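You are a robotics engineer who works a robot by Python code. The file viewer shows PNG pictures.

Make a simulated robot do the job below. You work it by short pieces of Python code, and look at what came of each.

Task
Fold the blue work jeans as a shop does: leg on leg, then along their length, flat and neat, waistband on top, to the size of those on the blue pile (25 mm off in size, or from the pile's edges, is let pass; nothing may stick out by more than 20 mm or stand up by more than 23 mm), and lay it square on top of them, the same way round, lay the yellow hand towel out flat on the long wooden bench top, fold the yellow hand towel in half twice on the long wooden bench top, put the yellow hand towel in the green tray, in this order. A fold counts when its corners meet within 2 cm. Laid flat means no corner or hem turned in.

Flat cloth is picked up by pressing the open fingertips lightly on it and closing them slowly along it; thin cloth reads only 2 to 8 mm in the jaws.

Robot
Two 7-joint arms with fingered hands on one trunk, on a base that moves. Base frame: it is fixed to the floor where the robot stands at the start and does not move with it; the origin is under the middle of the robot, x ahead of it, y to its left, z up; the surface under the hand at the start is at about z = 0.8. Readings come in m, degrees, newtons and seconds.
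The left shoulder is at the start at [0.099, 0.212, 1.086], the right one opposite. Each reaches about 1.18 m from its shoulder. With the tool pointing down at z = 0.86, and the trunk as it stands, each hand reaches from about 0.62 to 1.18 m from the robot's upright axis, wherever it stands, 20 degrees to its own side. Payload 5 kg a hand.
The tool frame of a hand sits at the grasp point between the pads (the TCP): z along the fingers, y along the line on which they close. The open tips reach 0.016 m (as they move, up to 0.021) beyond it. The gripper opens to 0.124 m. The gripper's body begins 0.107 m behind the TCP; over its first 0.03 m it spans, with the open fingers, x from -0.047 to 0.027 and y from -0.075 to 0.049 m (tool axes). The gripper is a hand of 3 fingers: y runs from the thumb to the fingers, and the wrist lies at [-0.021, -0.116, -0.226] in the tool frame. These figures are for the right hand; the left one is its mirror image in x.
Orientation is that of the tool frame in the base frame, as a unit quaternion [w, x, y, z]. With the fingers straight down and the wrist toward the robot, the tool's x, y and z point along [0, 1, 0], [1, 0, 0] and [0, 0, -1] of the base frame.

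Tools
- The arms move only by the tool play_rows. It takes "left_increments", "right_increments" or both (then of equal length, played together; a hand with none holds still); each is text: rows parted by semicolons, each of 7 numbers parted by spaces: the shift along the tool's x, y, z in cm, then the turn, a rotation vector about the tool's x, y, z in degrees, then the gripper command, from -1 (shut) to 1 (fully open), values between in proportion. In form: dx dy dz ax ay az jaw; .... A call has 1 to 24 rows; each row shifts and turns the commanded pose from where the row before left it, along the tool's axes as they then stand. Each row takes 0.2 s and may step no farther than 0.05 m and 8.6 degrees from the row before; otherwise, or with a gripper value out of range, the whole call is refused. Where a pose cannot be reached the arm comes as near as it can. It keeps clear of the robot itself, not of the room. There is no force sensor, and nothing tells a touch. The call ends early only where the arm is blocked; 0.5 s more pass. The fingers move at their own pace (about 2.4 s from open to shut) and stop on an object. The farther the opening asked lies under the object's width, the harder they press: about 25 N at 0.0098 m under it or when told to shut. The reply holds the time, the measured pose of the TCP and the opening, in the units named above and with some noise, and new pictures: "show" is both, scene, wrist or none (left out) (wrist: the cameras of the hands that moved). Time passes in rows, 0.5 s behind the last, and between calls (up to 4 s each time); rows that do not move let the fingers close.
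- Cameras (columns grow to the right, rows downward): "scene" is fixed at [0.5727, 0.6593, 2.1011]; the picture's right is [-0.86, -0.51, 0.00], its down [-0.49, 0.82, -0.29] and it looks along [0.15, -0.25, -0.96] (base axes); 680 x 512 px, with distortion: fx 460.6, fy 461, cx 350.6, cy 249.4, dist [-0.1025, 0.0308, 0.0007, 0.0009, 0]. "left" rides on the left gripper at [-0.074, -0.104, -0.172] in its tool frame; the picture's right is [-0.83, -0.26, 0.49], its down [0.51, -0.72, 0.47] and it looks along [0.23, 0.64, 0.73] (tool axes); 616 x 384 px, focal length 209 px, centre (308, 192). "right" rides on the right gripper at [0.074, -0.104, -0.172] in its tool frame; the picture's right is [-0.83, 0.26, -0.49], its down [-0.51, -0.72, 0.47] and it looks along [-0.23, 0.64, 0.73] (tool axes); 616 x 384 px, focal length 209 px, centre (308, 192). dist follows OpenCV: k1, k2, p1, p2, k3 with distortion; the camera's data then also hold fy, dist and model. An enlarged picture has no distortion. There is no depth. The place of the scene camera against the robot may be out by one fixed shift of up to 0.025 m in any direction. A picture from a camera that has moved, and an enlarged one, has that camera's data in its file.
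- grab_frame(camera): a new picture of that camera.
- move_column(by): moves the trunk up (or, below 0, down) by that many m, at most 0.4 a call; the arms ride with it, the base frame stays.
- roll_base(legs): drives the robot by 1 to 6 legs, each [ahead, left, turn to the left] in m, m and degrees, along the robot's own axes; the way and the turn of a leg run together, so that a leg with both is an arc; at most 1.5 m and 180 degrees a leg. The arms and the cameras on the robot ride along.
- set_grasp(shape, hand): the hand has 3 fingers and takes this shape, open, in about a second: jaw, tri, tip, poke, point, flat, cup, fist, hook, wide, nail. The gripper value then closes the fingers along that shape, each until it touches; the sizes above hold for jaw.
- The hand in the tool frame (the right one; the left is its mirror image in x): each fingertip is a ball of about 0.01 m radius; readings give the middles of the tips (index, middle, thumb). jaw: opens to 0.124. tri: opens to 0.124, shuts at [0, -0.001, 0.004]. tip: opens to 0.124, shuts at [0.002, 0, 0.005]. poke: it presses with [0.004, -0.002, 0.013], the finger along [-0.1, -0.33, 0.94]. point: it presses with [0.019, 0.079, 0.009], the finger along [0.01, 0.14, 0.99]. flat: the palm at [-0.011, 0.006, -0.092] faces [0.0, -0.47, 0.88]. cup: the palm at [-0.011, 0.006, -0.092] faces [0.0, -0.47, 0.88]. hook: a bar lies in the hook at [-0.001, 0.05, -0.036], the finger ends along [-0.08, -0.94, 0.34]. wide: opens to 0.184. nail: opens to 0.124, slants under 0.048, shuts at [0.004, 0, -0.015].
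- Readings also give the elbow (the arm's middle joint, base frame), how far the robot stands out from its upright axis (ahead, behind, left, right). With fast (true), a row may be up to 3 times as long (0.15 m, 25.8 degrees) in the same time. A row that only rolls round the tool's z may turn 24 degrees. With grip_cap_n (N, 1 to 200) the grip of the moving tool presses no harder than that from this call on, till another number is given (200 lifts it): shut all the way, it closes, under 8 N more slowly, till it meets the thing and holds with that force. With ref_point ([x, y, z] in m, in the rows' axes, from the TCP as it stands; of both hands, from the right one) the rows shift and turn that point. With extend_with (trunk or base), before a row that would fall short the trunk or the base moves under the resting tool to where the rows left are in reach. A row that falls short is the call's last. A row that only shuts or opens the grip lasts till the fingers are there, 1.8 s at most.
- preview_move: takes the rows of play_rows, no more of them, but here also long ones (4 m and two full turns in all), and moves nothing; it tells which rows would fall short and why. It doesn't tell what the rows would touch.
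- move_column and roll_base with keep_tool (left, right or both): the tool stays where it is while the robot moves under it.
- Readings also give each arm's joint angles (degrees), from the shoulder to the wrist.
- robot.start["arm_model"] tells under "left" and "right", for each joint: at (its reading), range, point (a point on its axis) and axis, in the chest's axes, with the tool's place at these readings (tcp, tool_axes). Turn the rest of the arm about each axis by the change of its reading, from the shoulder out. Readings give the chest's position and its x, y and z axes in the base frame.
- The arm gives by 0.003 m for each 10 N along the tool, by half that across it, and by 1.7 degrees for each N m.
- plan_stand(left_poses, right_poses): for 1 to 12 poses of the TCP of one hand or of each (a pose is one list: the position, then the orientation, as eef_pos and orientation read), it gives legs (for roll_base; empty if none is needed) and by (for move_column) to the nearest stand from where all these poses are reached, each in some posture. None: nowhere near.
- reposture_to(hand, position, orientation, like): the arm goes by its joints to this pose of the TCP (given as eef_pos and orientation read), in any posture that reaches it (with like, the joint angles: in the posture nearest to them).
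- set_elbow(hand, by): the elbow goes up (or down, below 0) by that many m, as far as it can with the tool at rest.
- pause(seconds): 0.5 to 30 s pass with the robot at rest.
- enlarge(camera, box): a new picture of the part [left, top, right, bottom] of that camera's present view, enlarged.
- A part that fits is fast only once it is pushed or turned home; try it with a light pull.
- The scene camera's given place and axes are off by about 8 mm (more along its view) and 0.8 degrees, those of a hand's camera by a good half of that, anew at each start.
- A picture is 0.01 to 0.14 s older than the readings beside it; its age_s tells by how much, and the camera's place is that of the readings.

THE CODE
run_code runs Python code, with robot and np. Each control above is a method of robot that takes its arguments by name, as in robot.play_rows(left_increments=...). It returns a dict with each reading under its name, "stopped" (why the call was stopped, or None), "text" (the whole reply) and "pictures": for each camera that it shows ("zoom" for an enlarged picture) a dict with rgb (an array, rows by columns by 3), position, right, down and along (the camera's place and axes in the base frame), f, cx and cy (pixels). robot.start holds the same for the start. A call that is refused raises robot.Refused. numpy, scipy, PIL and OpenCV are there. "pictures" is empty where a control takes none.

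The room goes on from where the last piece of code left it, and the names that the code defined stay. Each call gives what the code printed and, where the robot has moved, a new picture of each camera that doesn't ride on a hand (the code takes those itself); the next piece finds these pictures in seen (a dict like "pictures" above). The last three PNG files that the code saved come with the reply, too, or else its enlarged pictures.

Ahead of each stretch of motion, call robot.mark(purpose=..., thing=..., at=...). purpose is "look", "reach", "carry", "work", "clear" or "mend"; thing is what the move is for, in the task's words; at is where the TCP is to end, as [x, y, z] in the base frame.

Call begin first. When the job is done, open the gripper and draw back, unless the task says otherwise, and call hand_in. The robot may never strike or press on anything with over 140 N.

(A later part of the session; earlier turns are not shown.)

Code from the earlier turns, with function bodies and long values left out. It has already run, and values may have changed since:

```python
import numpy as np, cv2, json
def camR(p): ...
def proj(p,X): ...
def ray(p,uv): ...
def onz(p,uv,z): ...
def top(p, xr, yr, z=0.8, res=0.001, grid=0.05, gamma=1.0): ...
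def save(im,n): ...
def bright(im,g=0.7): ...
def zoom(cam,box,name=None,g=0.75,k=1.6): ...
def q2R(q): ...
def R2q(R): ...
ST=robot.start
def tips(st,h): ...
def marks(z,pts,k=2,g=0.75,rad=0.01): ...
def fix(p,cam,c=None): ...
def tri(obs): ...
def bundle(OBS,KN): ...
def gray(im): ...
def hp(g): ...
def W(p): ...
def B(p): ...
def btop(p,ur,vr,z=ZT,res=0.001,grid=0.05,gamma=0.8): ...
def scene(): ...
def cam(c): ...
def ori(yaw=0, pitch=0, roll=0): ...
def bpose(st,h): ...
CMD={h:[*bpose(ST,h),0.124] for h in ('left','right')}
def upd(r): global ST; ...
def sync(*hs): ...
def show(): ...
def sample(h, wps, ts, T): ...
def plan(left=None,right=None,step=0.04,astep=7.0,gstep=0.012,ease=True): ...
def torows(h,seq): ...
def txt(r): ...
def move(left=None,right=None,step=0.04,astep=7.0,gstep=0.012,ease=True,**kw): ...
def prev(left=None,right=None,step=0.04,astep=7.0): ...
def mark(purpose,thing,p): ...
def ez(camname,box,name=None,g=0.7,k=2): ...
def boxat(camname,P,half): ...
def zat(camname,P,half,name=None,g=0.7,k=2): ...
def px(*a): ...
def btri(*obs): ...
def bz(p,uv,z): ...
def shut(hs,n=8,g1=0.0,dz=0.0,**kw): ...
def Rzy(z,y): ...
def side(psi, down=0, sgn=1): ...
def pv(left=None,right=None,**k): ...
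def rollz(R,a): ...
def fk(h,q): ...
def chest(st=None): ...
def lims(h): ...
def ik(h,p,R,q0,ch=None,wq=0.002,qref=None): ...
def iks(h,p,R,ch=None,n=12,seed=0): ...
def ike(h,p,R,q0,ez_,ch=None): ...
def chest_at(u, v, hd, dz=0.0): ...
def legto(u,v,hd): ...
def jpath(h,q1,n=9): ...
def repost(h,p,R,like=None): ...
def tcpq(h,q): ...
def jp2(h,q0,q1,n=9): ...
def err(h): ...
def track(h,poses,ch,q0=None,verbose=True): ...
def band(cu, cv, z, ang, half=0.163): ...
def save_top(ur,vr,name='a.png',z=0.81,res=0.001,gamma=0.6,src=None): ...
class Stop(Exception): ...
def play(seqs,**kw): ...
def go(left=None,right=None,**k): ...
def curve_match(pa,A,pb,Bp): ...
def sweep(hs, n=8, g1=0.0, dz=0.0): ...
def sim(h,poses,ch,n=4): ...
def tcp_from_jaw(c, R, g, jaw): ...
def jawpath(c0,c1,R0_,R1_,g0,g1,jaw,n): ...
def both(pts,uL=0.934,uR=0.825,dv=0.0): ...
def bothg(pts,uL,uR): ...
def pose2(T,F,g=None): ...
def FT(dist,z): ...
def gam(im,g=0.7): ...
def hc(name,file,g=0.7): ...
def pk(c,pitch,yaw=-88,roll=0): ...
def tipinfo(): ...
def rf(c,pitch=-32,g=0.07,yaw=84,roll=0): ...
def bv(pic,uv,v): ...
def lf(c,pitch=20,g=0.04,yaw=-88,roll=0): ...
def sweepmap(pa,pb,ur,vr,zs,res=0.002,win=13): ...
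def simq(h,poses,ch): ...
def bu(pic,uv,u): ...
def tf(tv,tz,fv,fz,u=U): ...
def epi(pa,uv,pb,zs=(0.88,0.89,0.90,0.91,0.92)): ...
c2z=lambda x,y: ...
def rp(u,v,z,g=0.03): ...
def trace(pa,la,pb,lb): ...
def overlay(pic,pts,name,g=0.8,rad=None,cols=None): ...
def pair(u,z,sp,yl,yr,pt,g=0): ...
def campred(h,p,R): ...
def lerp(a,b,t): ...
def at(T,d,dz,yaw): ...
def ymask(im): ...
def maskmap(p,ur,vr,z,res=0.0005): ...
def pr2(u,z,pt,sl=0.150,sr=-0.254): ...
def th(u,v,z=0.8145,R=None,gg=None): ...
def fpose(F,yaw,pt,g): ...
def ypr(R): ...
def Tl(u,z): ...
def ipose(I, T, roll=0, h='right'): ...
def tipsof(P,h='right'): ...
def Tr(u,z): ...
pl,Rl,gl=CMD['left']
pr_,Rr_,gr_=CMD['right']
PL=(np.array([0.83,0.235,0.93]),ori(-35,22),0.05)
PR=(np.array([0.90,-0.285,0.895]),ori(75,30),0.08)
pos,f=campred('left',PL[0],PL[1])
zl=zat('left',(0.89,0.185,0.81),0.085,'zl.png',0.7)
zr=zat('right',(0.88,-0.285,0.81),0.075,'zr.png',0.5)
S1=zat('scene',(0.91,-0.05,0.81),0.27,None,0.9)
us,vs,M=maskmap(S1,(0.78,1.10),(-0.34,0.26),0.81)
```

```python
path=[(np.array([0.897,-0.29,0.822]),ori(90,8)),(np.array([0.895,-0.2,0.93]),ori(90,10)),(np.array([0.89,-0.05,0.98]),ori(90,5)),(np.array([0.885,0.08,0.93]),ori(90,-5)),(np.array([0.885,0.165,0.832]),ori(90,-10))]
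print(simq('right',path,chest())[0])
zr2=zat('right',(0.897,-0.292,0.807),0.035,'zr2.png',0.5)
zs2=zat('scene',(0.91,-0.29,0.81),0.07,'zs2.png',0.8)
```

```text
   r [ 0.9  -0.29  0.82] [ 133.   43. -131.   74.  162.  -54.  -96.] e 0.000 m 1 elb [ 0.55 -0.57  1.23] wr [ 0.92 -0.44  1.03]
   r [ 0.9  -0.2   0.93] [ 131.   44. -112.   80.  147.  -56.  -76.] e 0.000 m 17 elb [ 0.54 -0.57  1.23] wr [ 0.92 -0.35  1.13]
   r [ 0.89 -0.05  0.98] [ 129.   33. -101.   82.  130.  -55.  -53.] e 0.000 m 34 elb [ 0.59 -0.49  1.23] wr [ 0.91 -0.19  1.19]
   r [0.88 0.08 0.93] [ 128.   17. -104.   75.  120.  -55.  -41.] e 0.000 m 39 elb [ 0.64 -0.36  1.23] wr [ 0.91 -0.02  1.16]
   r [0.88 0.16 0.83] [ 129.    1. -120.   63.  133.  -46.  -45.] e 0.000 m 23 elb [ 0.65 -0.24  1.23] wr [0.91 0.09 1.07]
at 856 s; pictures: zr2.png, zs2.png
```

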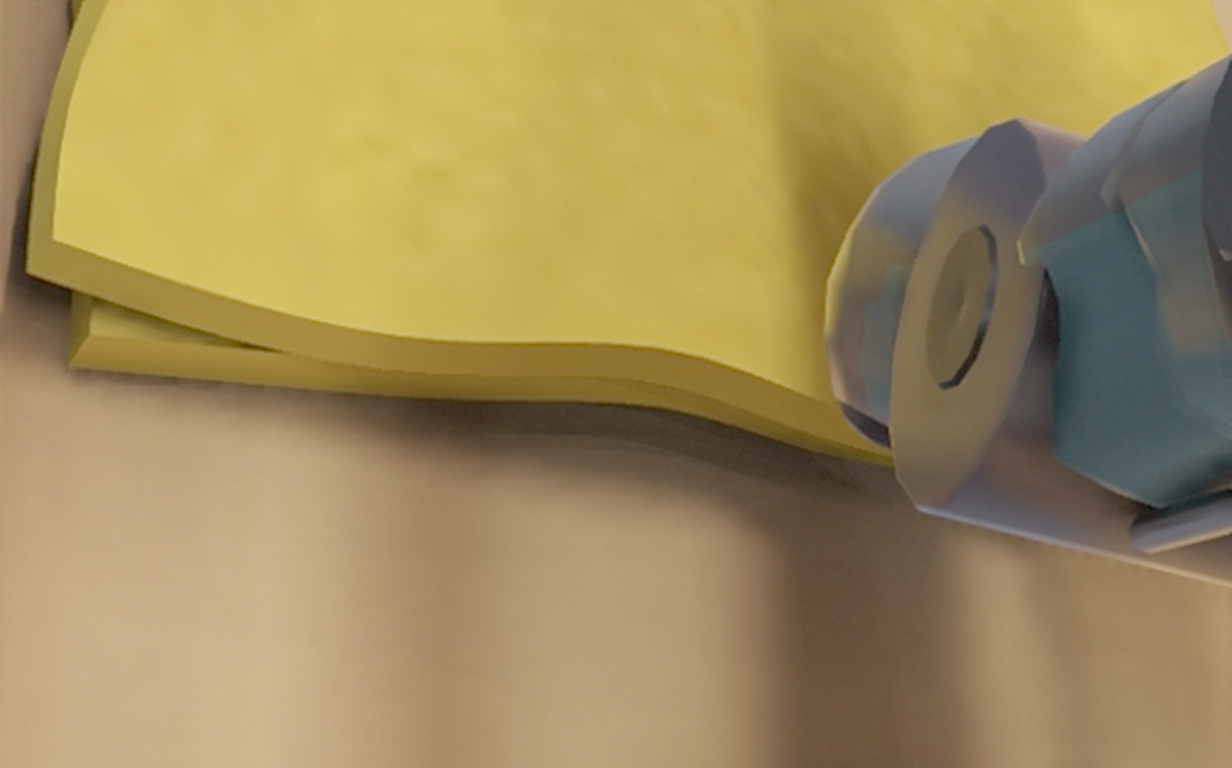

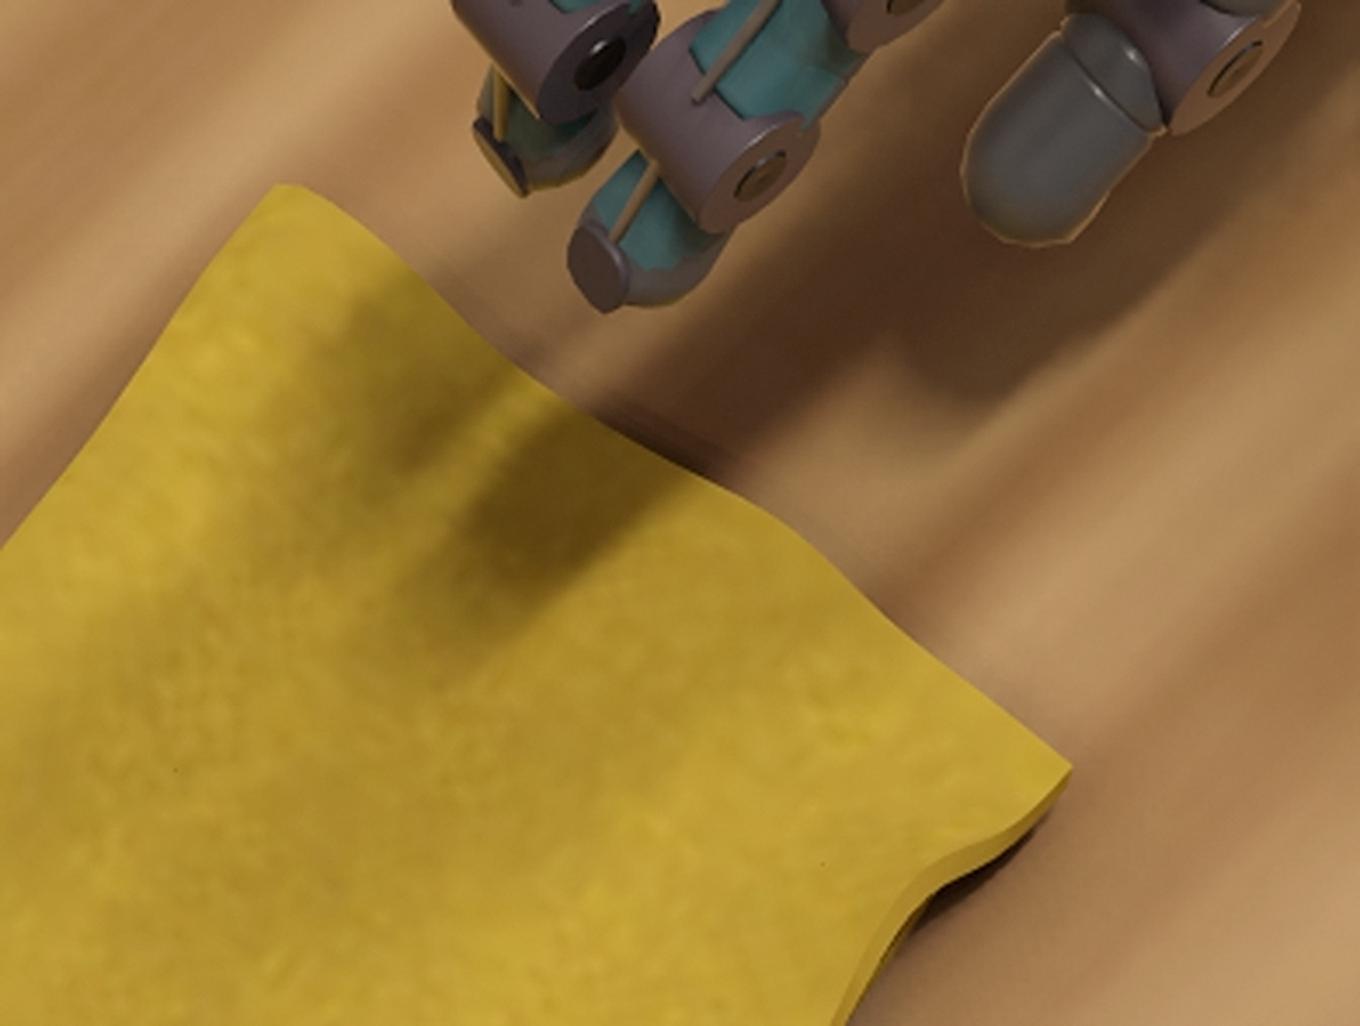

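```python
trace(zr2,[(300,318),(420,338),(520,343),(620,345),(700,355),(760,375),(830,400)],zs2,[(1072,767),(980,690),(890,615),(830,560),(785,520),(740,497),(660,455),(590,410),(520,365),(460,310)])
for yw,pt in [(90,12),(90,18),(86,12),(86,18),(90,25)]:
    print(yw,pt,simq('right',[(np.array([0.897,-0.29,0.822]),ori(yw,pt))],chest())[0].strip())
print(robot.start['arm_model']['right'] if False else [j['range'] for j in robot.start['arm_model']['right']['joints']] if 'joints' in robot.start['arm_model']['right'] else robot.start['arm_model']['right'].keys())
```

```text
(300, 318) [ 0.8633 -0.2953  0.8125] 3.4 [967. 679.]
(420, 338) [ 0.8741 -0.2956  0.8132] 2.0 [909. 631.]
(520, 343) [ 0.8826 -0.2954  0.8147] 2.0 [864. 591.]
(620, 345) [ 0.8911 -0.2952  0.8166] 1.0 [820. 551.]
(700, 355) [ 0.8988 -0.2953  0.8173] 1.0 [779. 517.]
(760, 375) [ 0.9056 -0.2952  0.8162] 1.0 [740. 497.]
(830, 400) [ 0.9137 -0.2953  0.8148] 3.2 [694. 473.]
90 12 r [ 0.9  -0.29  0.82] [ 90.  45. -56.  73. 113. -76. -73.] e 0.000 m 38 elb [ 0.49 -0.58  1.01] wr [ 0.92 -0.45  1.02]
90 18 r [ 0.9  -0.29  0.82] [ 86.  44. -50.  71. 115. -78. -77.] e 0.000 m 37 elb [ 0.49 -0.57  0.99] wr [ 0.92 -0.47  1.  ]
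86 12 r [ 0.9  -0.29  0.82] [ 88.  46. -55.  75. 111. -73. -70.] e 0.000 m 41 elb [ 0.49 -0.59  1.01] wr [ 0.91 -0.45  1.02]
86 18 r [ 0.9  -0.29  0.82] [ 84.  45. -49.  73. 114. -74. -73.] e 0.000 m 40 elb [ 0.48 -0.58  0.98] wr [ 0.91 -0.47  1.  ]
90 25 r [ 0.9  -0.29  0.82] [ 82.  42. -44.  68. 118. -80. -80.] e 0.000 m 34 elb [ 0.48 -0.56  0.97] wr [ 0.92 -0.49  0.98]
dict_keys(['at', 'range', 'point', 'axis', 'slides', 'tcp', 'tool_axes'])
at 856 s; pictures: none, as the robot has not moved
```

```python
F=np.array([0.896,-0.264,0.8235]); T=np.array([0.896,-0.323,0.8140])
P=pose2(T,F); print(P[0],ypr(P[1]),P[2])
mark('reach','yellow hand towel',P[0])
go(right=[(P[0]+[0,0,0.02],P[1],P[2]),P],step=0.012); show()
print([B(t).round(4) for t in tips(ST,'right')],err('right'))
zr=zat('right',(0.89,-0.29,0.81),0.05,'zr.png',0.5)
ze=zat('left',(0.90,-0.28,0.81),0.07,'ze.png',0.7)
```

```text
[ 0.896  -0.2943  0.8227] (np.float64(90.0), np.float64(11.0), array([-1.,  0.,  0.])) 0.03911031525453848
left p [0.8317 0.2366 0.9302] err [1.7 1.6 0.2] ang 0.2 open 0.0492 q [103.4, 74.5, -79.7, 114.1, 75.4, -26.7, 8.6] elb [0.32 0.61 1.14]
right p [ 0.8971 -0.295   0.8224] err [ 1.1 -0.8 -0.3] ang 0.2 open 0.0392 q [99.1, 48.3, -72.3, 73.0, 122.2, -70.3, -76.5] elb [ 0.5  -0.59  1.06]
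base [ 0.0916 -0.0534] 0.7000000000000011 trunk [-0.374, 0.189] t 857.9 stopped None
[array([ 0.8889, -0.2657,  0.8228]), array([ 0.9118, -0.2643,  0.8234]), array([ 0.8967, -0.3238,  0.8132])] [ 0.0011 -0.0008 -0.0003]
at 858 s; pictures: scene, zr.png, ze.png
```

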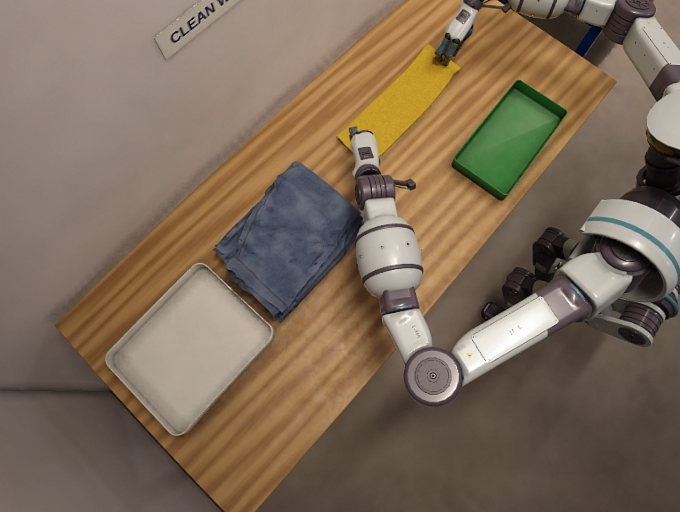

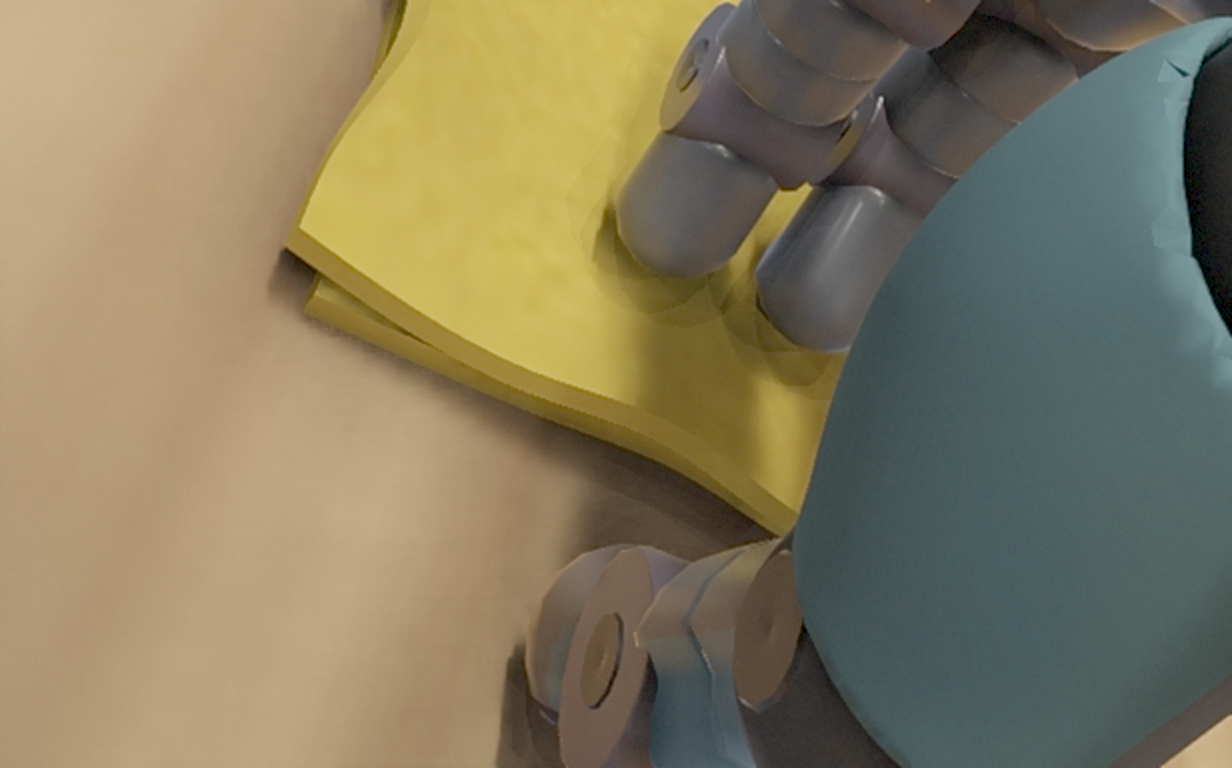

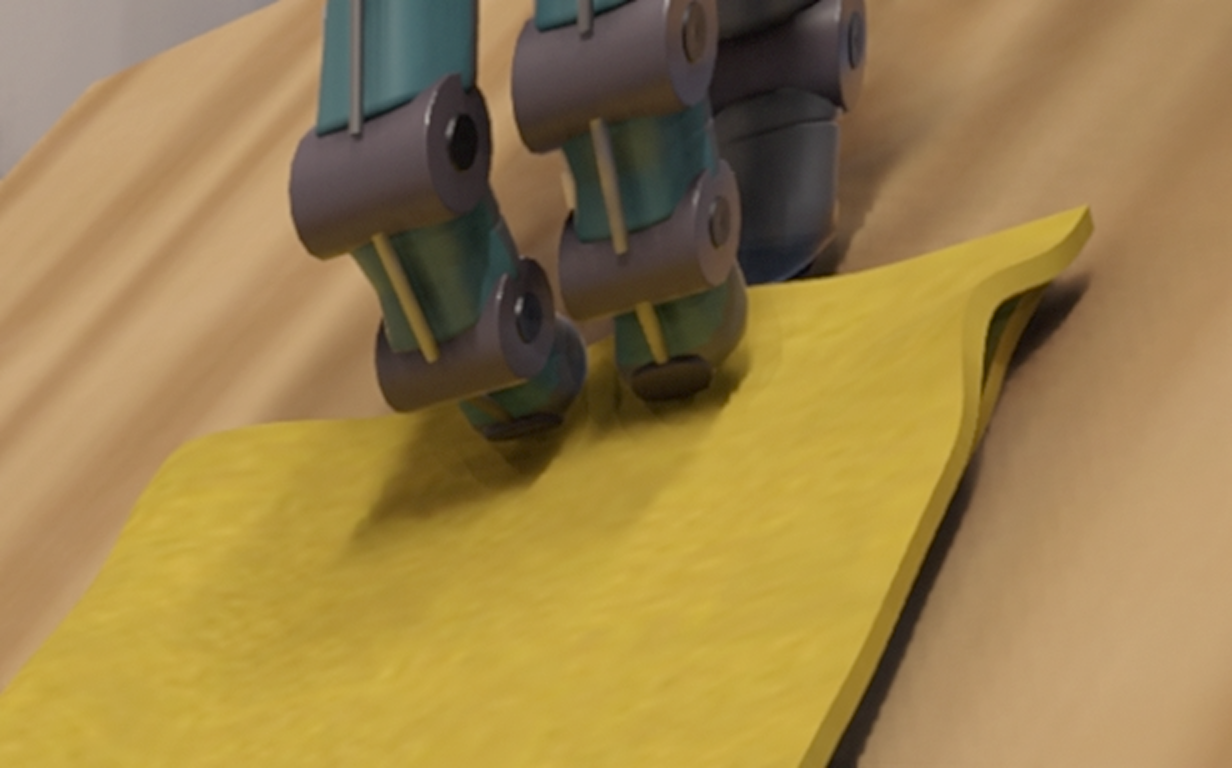

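```python
F=np.array([0.896,-0.258,0.8203])
def Tv(v,z): return np.array([0.896,v,z])
go(right=[pose2(Tv(-0.318,0.8125),F+[0,0,0.004]),pose2(Tv(-0.318,0.8112),F)],step=0.004,gstep=0.004,astep=2)
print([B(t).round(4) for t in tips(ST,'right')],err('right'))
zr0=zat('right',(0.89,-0.29,0.81),0.05,'zr0.png',0.5)
```

```text
[array([ 0.8897, -0.2616,  0.8229]), array([ 0.9126, -0.2602,  0.8234]), array([ 0.8979, -0.322 ,  0.8144])] [ 0.0018 -0.0022  0.0034]
at 859 s; pictures: scene, zr0.png
```

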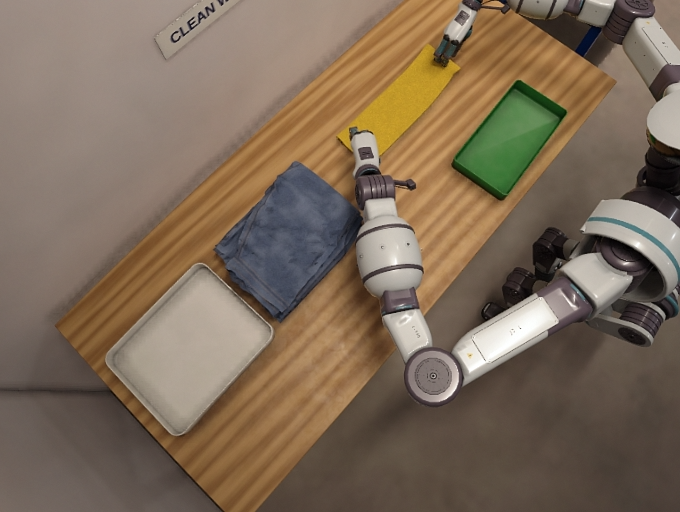

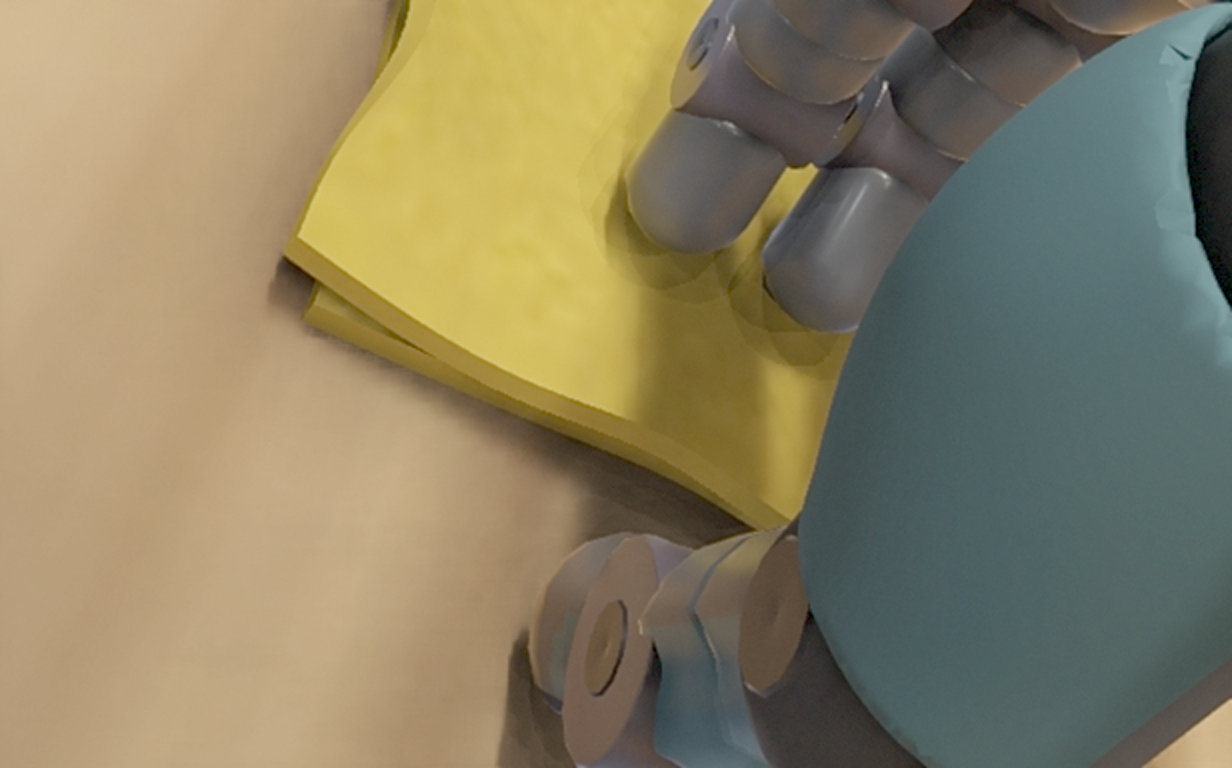

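```python
F=np.array([0.896,-0.258,0.8195])
go(right=[pose2(Tv(-0.318,0.8130),F)],step=0.004,gstep=0.004,astep=2)
t0=[B(t).round(4) for t in tips(ST,'right')]; print(t0,err('right'))
go(right=[pose2(Tv(-0.309,0.8122),F),pose2(Tv(-0.302,0.8135),F)],step=0.003,gstep=0.004,astep=2)
print([B(t).round(4) for t in tips(ST,'right')],err('right')); show()
zr=zat('right',(0.89,-0.285,0.81),0.05,'zr.png',0.5)
ze=zat('left',(0.90,-0.28,0.81),0.07,'ze.png',0.7)
```

```text
[array([ 0.8883, -0.2601,  0.8201]), array([ 0.9113, -0.2589,  0.8206]), array([ 0.896 , -0.3198,  0.8132])] [ 0.0003 -0.0009  0.0011]
[array([ 0.8909, -0.2678,  0.8192]), array([ 0.9141, -0.2643,  0.82  ]), array([ 0.8988, -0.2902,  0.8173])] [ 0.0032 -0.0016 -0.0008]
left p [0.8319 0.2369 0.9297] err [ 1.9  1.9 -0.3] ang 0.1 open 0.0492 q [103.4, 74.5, -79.7, 114.1, 75.4, -26.7, 8.6] elb [0.32 0.61 1.14]
right p [ 0.8992 -0.2823  0.8196] err [ 3.2 -1.6 -0.8] ang 0.2 open 0.0195 q [99.0, 47.5, -72.3, 73.8, 120.6, -69.5, -75.0] elb [ 0.51 -0.59  1.06]
base [ 0.0916 -0.0535] 0.7000000000000011 trunk [-0.374, 0.189] t 861.6 stopped None
at 862 s; pictures: scene, zr.png, ze.png
```

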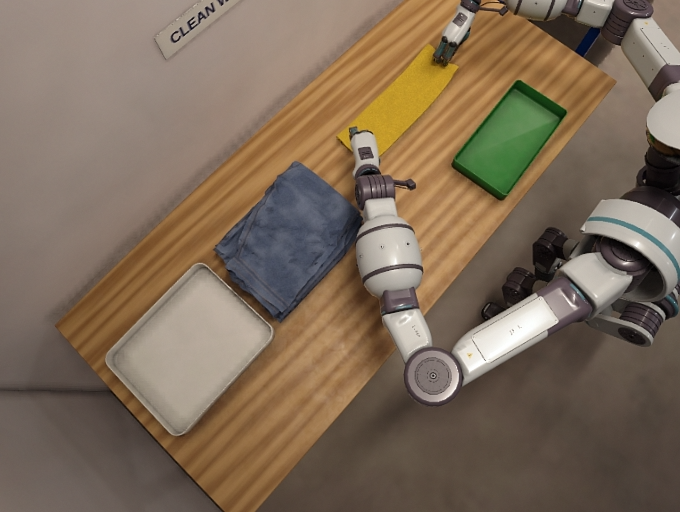

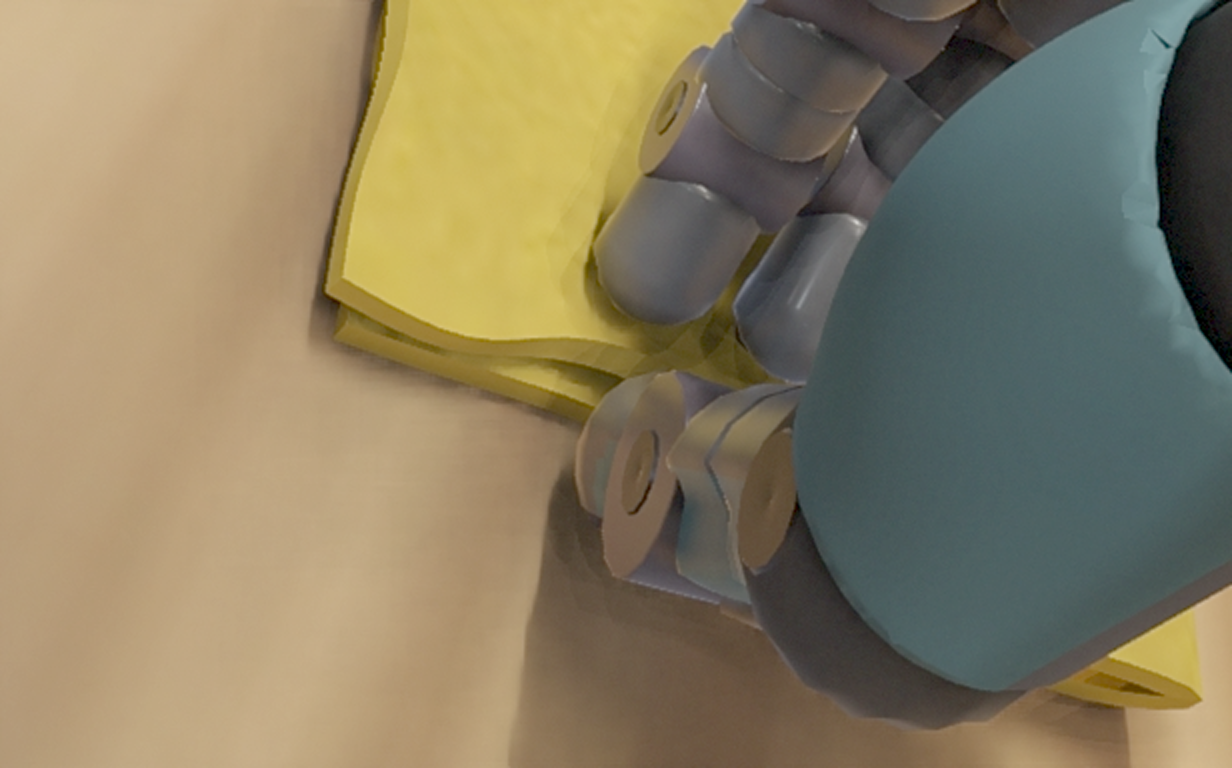

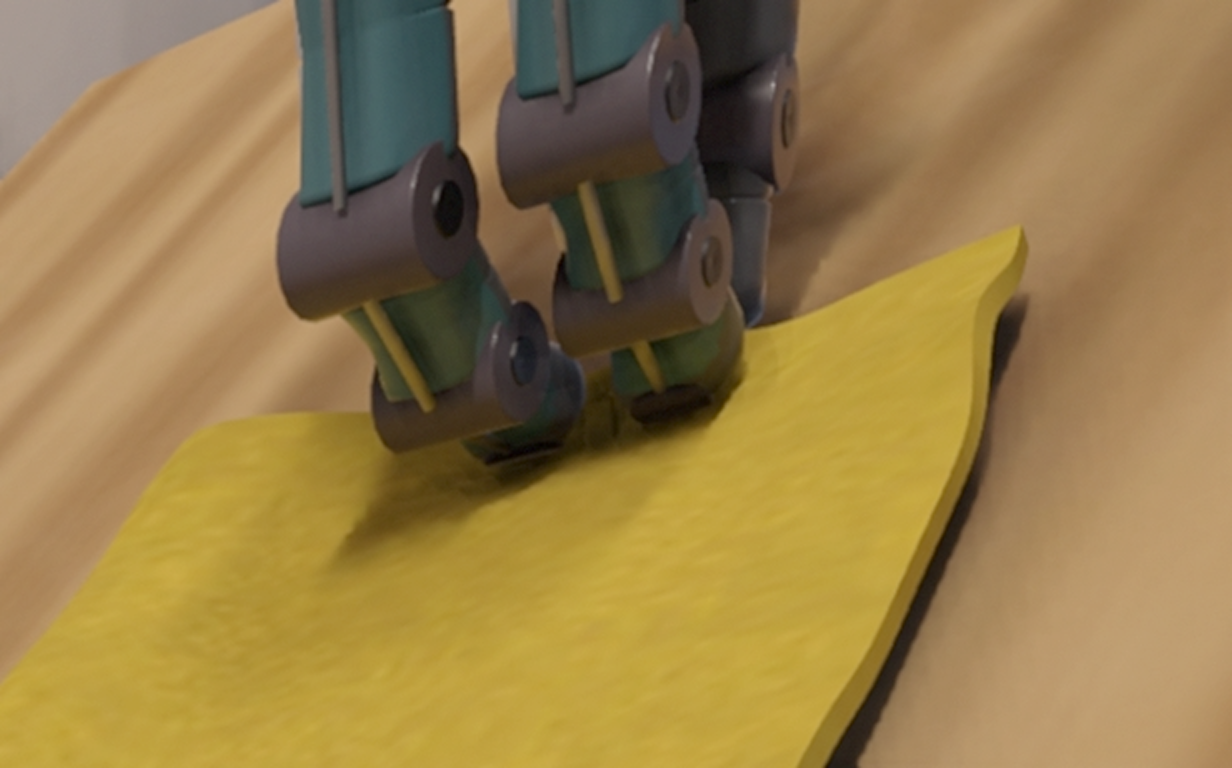

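```python
p,R,g_=CMD['right']
mark('mend','yellow hand towel',[0.90,-0.05,0.87])
go(right=[(p+[0,-0.003,0.004],R,0.04),(p+[0,0.0,0.03],R,0.055),(np.array([0.90,-0.17,0.885]),ori(90,8),0.06)],step=0.02,gstep=0.012); show()
zl0=zat('left',(0.89,0.185,0.81),0.085,None,0.7)
ze0=zat('left',(0.915,-0.28,0.81),0.07,'ze0.png',0.7)
R0p=hc('right','R0p.png',0.5)
S1=zat('scene',(0.91,-0.05,0.81),0.27,None,0.9)
save(btop(S1,(0.78,1.10),(-0.34,0.26),z=0.81,res=0.0005,gamma=0.9),'top.png')
```

```text
left p [0.8319 0.2364 0.9297] err [ 1.9  1.4 -0.3] ang 0.2 open 0.0492 q [103.3, 74.4, -79.8, 114.0, 75.3, -26.5, 8.6] elb [0.32 0.61 1.14]
right p [ 0.9003 -0.1721  0.884 ] err [ 0.3 -2.1 -1. ] ang 0.2 open 0.0579 q [105.3, 41.6, -75.1, 79.3, 115.8, -66.5, -61.2] elb [ 0.55 -0.55  1.08]
base [ 0.0916 -0.0535] 0.7000000000000011 trunk [-0.374, 0.189] t 864.6 stopped None
at 865 s; pictures: scene, ze0.png, R0p.png, top.png
```

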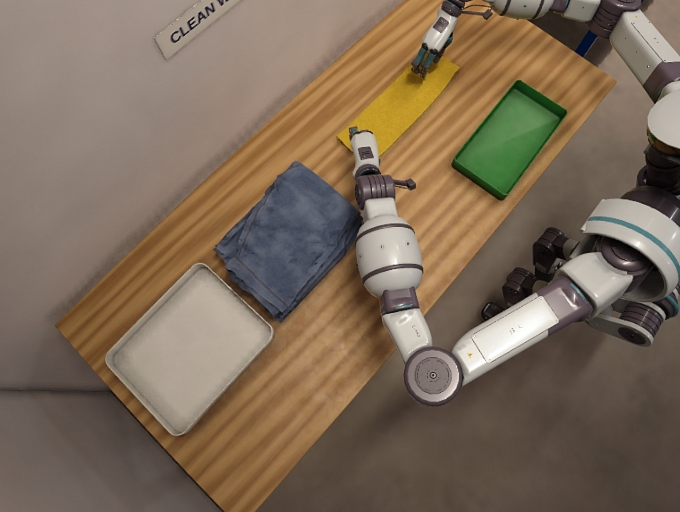

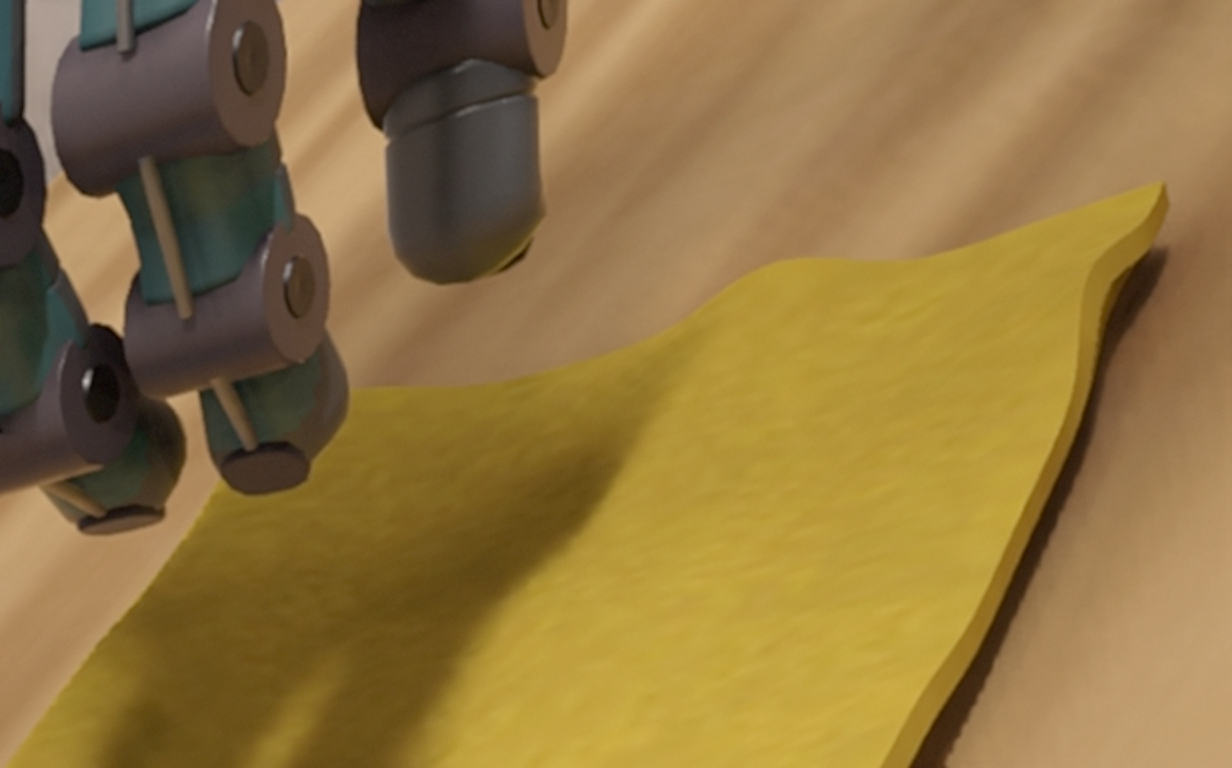

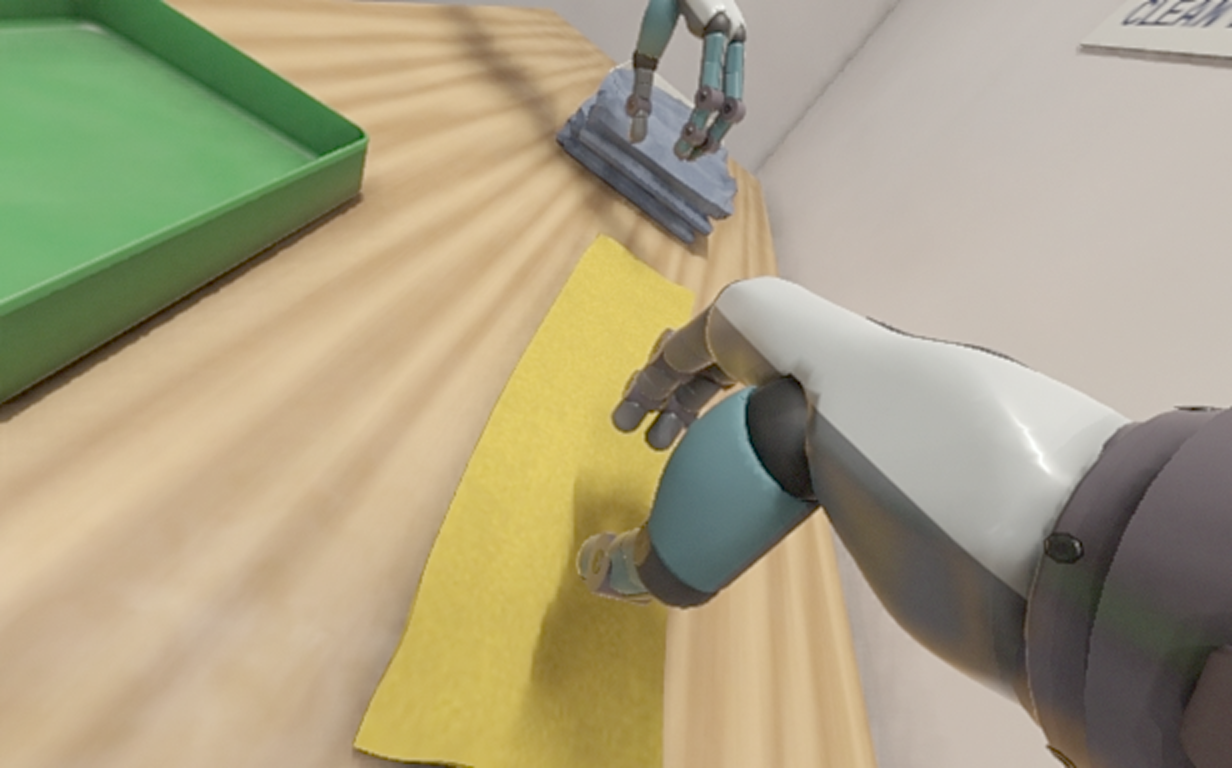

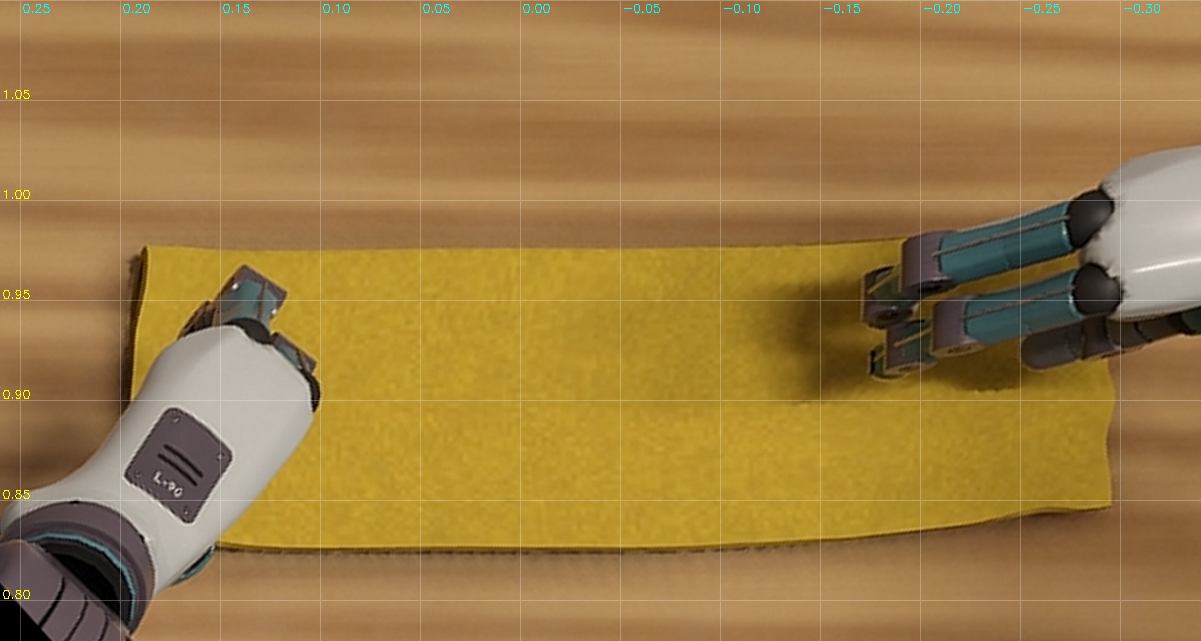

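```python
vc=-0.050; uc=0.902
T=np.array([uc,vc-0.045,0.8175]); F=np.array([uc,vc+0.045,0.8185])
Pp=pose2(T,F); print(Pp[0],ypr(Pp[1]),Pp[2])
lay=[(np.array([uc,-0.03,0.95]),ori(90,3),0),(np.array([uc,0.0,1.06]),ori(90,8),0),(np.array([uc,-0.08,1.028]),ori(90,20),0),(np.array([uc,-0.17,0.995]),ori(90,30),0),(np.array([uc,-0.27,0.93]),ori(90,36),0),(np.array([uc,-0.36,0.865]),ori(90,38),0),(np.array([uc,-0.41,0.832]),ori(90,38),0)]
print(pv(right=[(Pp[0]+[0,0,0.025],Pp[1],Pp[2]),Pp]+lay))
mark('reach','yellow hand towel',Pp[0])
go(right=[(Pp[0]+[0,0,0.025],Pp[1],Pp[2]),(Pp[0]+[0,0,0.008],Pp[1],Pp[2])],step=0.025); show()
print([B(t).round(4) for t in tips(ST,'right')],err('right'))
ze0=zat('left',(0.915,-0.28,0.81),0.07,'ze0.png',0.7)
zm=zat('left',(0.90,-0.05,0.82),0.1,'zm.png',0.7)
S1=zat('scene',(0.91,-0.05,0.81),0.27,None,0.9)
save(btop(S1,(0.78,1.10),(-0.34,0.26),z=0.81,res=0.0005,gamma=0.9),'top.png')
```

```text
[ 0.902  -0.0501  0.822 ] (np.float64(90.0), np.float64(1.9), array([-1.,  0.,  0.])) 0.06904998611882181
28 rows: every row is in reach
left p [0.832  0.237  0.9296] err [ 2.   2.  -0.4] ang 0.1 open 0.0492 q [103.1, 74.4, -79.9, 113.9, 75.2, -26.4, 8.6] elb [0.32 0.61 1.14]
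right p [ 0.9017 -0.051   0.8288] err [-0.3 -0.9 -1.2] ang 0.2 open 0.0686 q [105.5, 30.2, -80.6, 76.8, 106.2, -61.4, -52.0] elb [ 0.59 -0.47  1.07]
base [ 0.0916 -0.0534] 0.7000000000000011 trunk [-0.374, 0.189] t 866.6 stopped None
[array([ 0.8932, -0.0065,  0.8248]), array([ 0.9181, -0.0073,  0.8259]), array([ 0.9017, -0.096 ,  0.8232])] [-0.0003 -0.0009 -0.0012]
at 867 s; pictures: scene, ze0.png, zm.png, top.png
```

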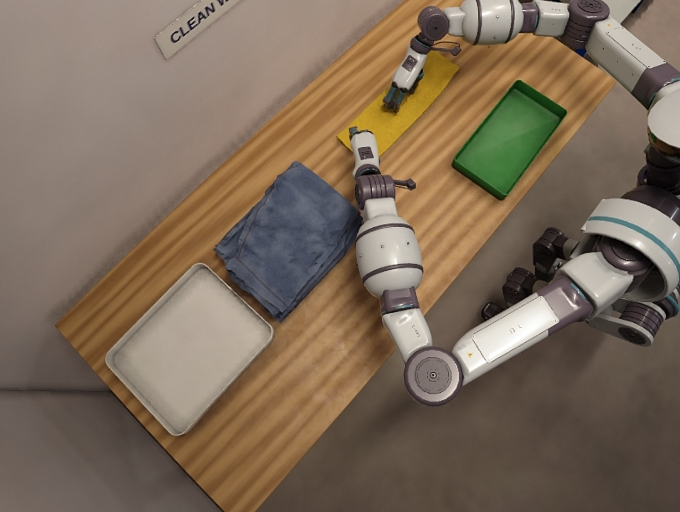

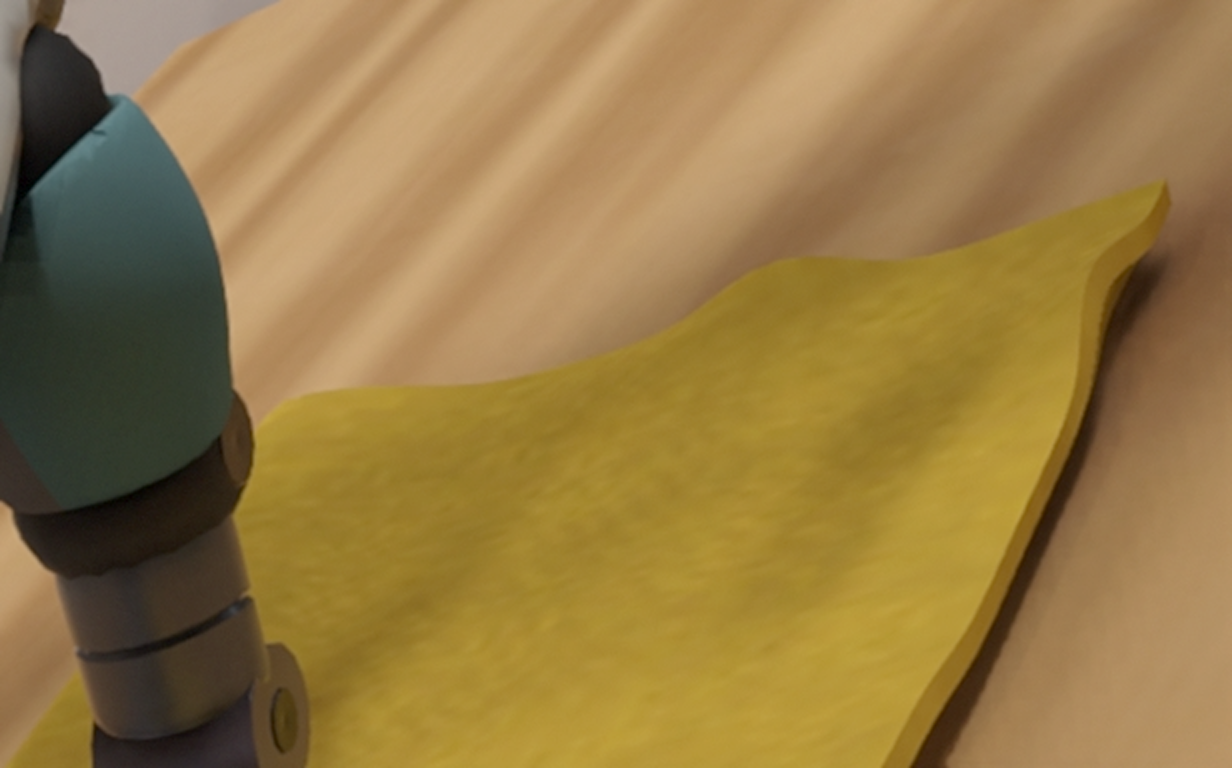

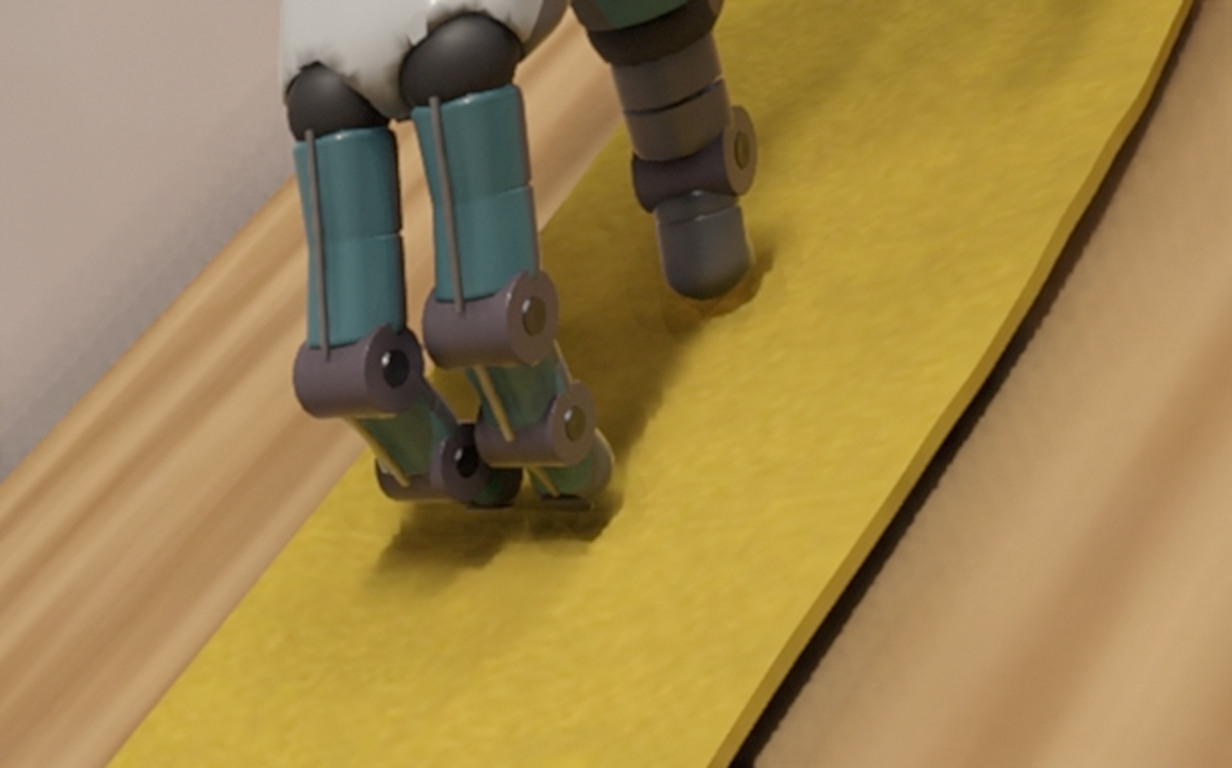

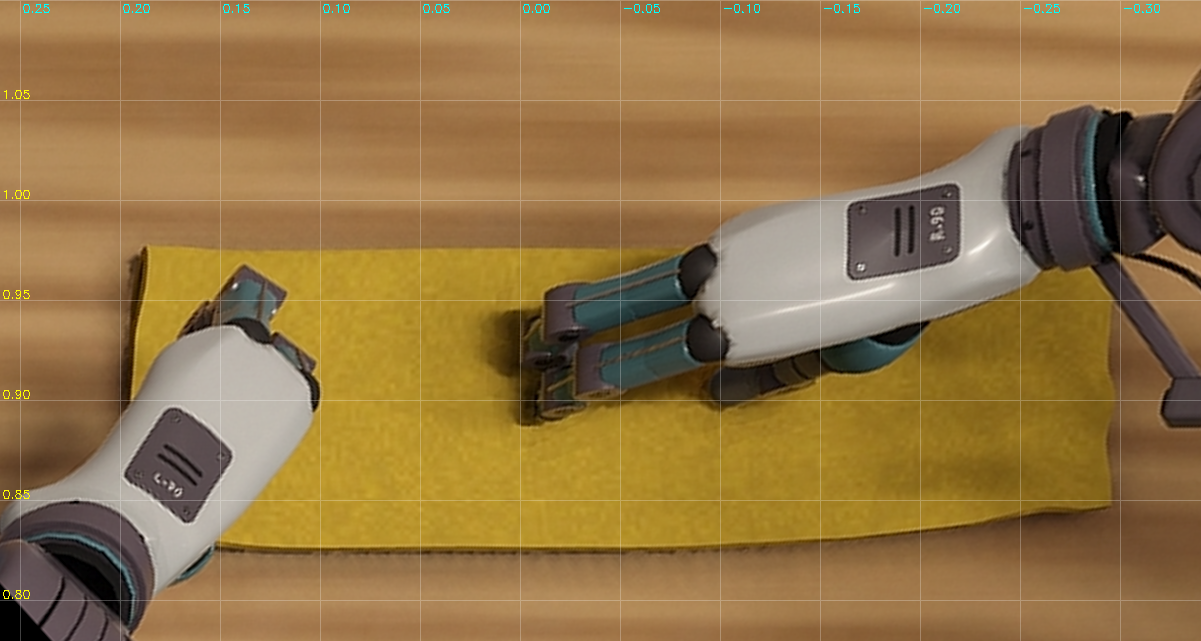

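```python
go(right=[(Pp[0]+[0,0.0005,0.0005],Pp[1],Pp[2])],step=0.004)
print([B(t).round(4) for t in tips(ST,'right')],err('right'))
sweep({'right':0},n=12,dz=0.0003); play({'right':[CMD['right']]*2}); show()
print([B(t).round(4) for t in tips(ST,'right')],err('right'))
zm=zat('left',(0.90,-0.05,0.82),0.1,'zm.png',0.7)
zr=zat('right',(0.88,-0.05,0.82),0.08,'zr.png',0.5)
S1=zat('scene',(0.91,-0.05,0.81),0.27,None,0.9)
save(btop(S1,(0.78,1.10),(-0.34,0.26),z=0.81,res=0.0005,gamma=0.9),'top.png')
```

```text
[array([ 0.8942, -0.0074,  0.8182]), array([ 0.9191, -0.0081,  0.8194]), array([ 0.9033, -0.098 ,  0.8173])] [ 0.0009 -0.0023 -0.0001]
left p [0.8315 0.2369 0.9299] err [ 1.5  1.9 -0.1] ang 0.1 open 0.0492 q [103.1, 74.4, -79.9, 113.9, 75.2, -26.4, 8.6] elb [0.32 0.61 1.14]
right p [ 0.9032 -0.0499  0.8231] err [ 1.2 -0.3  0.3] ang 0.4 open 0.0123 q [105.1, 30.0, -80.4, 76.5, 106.0, -61.2, -52.3] elb [ 0.59 -0.47  1.07]
base [ 0.0916 -0.0534] 0.7000000000000011 trunk [-0.374, 0.189] t 871.4 stopped None
[array([ 0.8952, -0.0361,  0.8207]), array([ 0.9176, -0.0341,  0.8201]), array([ 0.9014, -0.0612,  0.8207])] [ 0.0012 -0.0003  0.0003]
at 871 s; pictures: scene, zm.png, zr.png, top.png
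```

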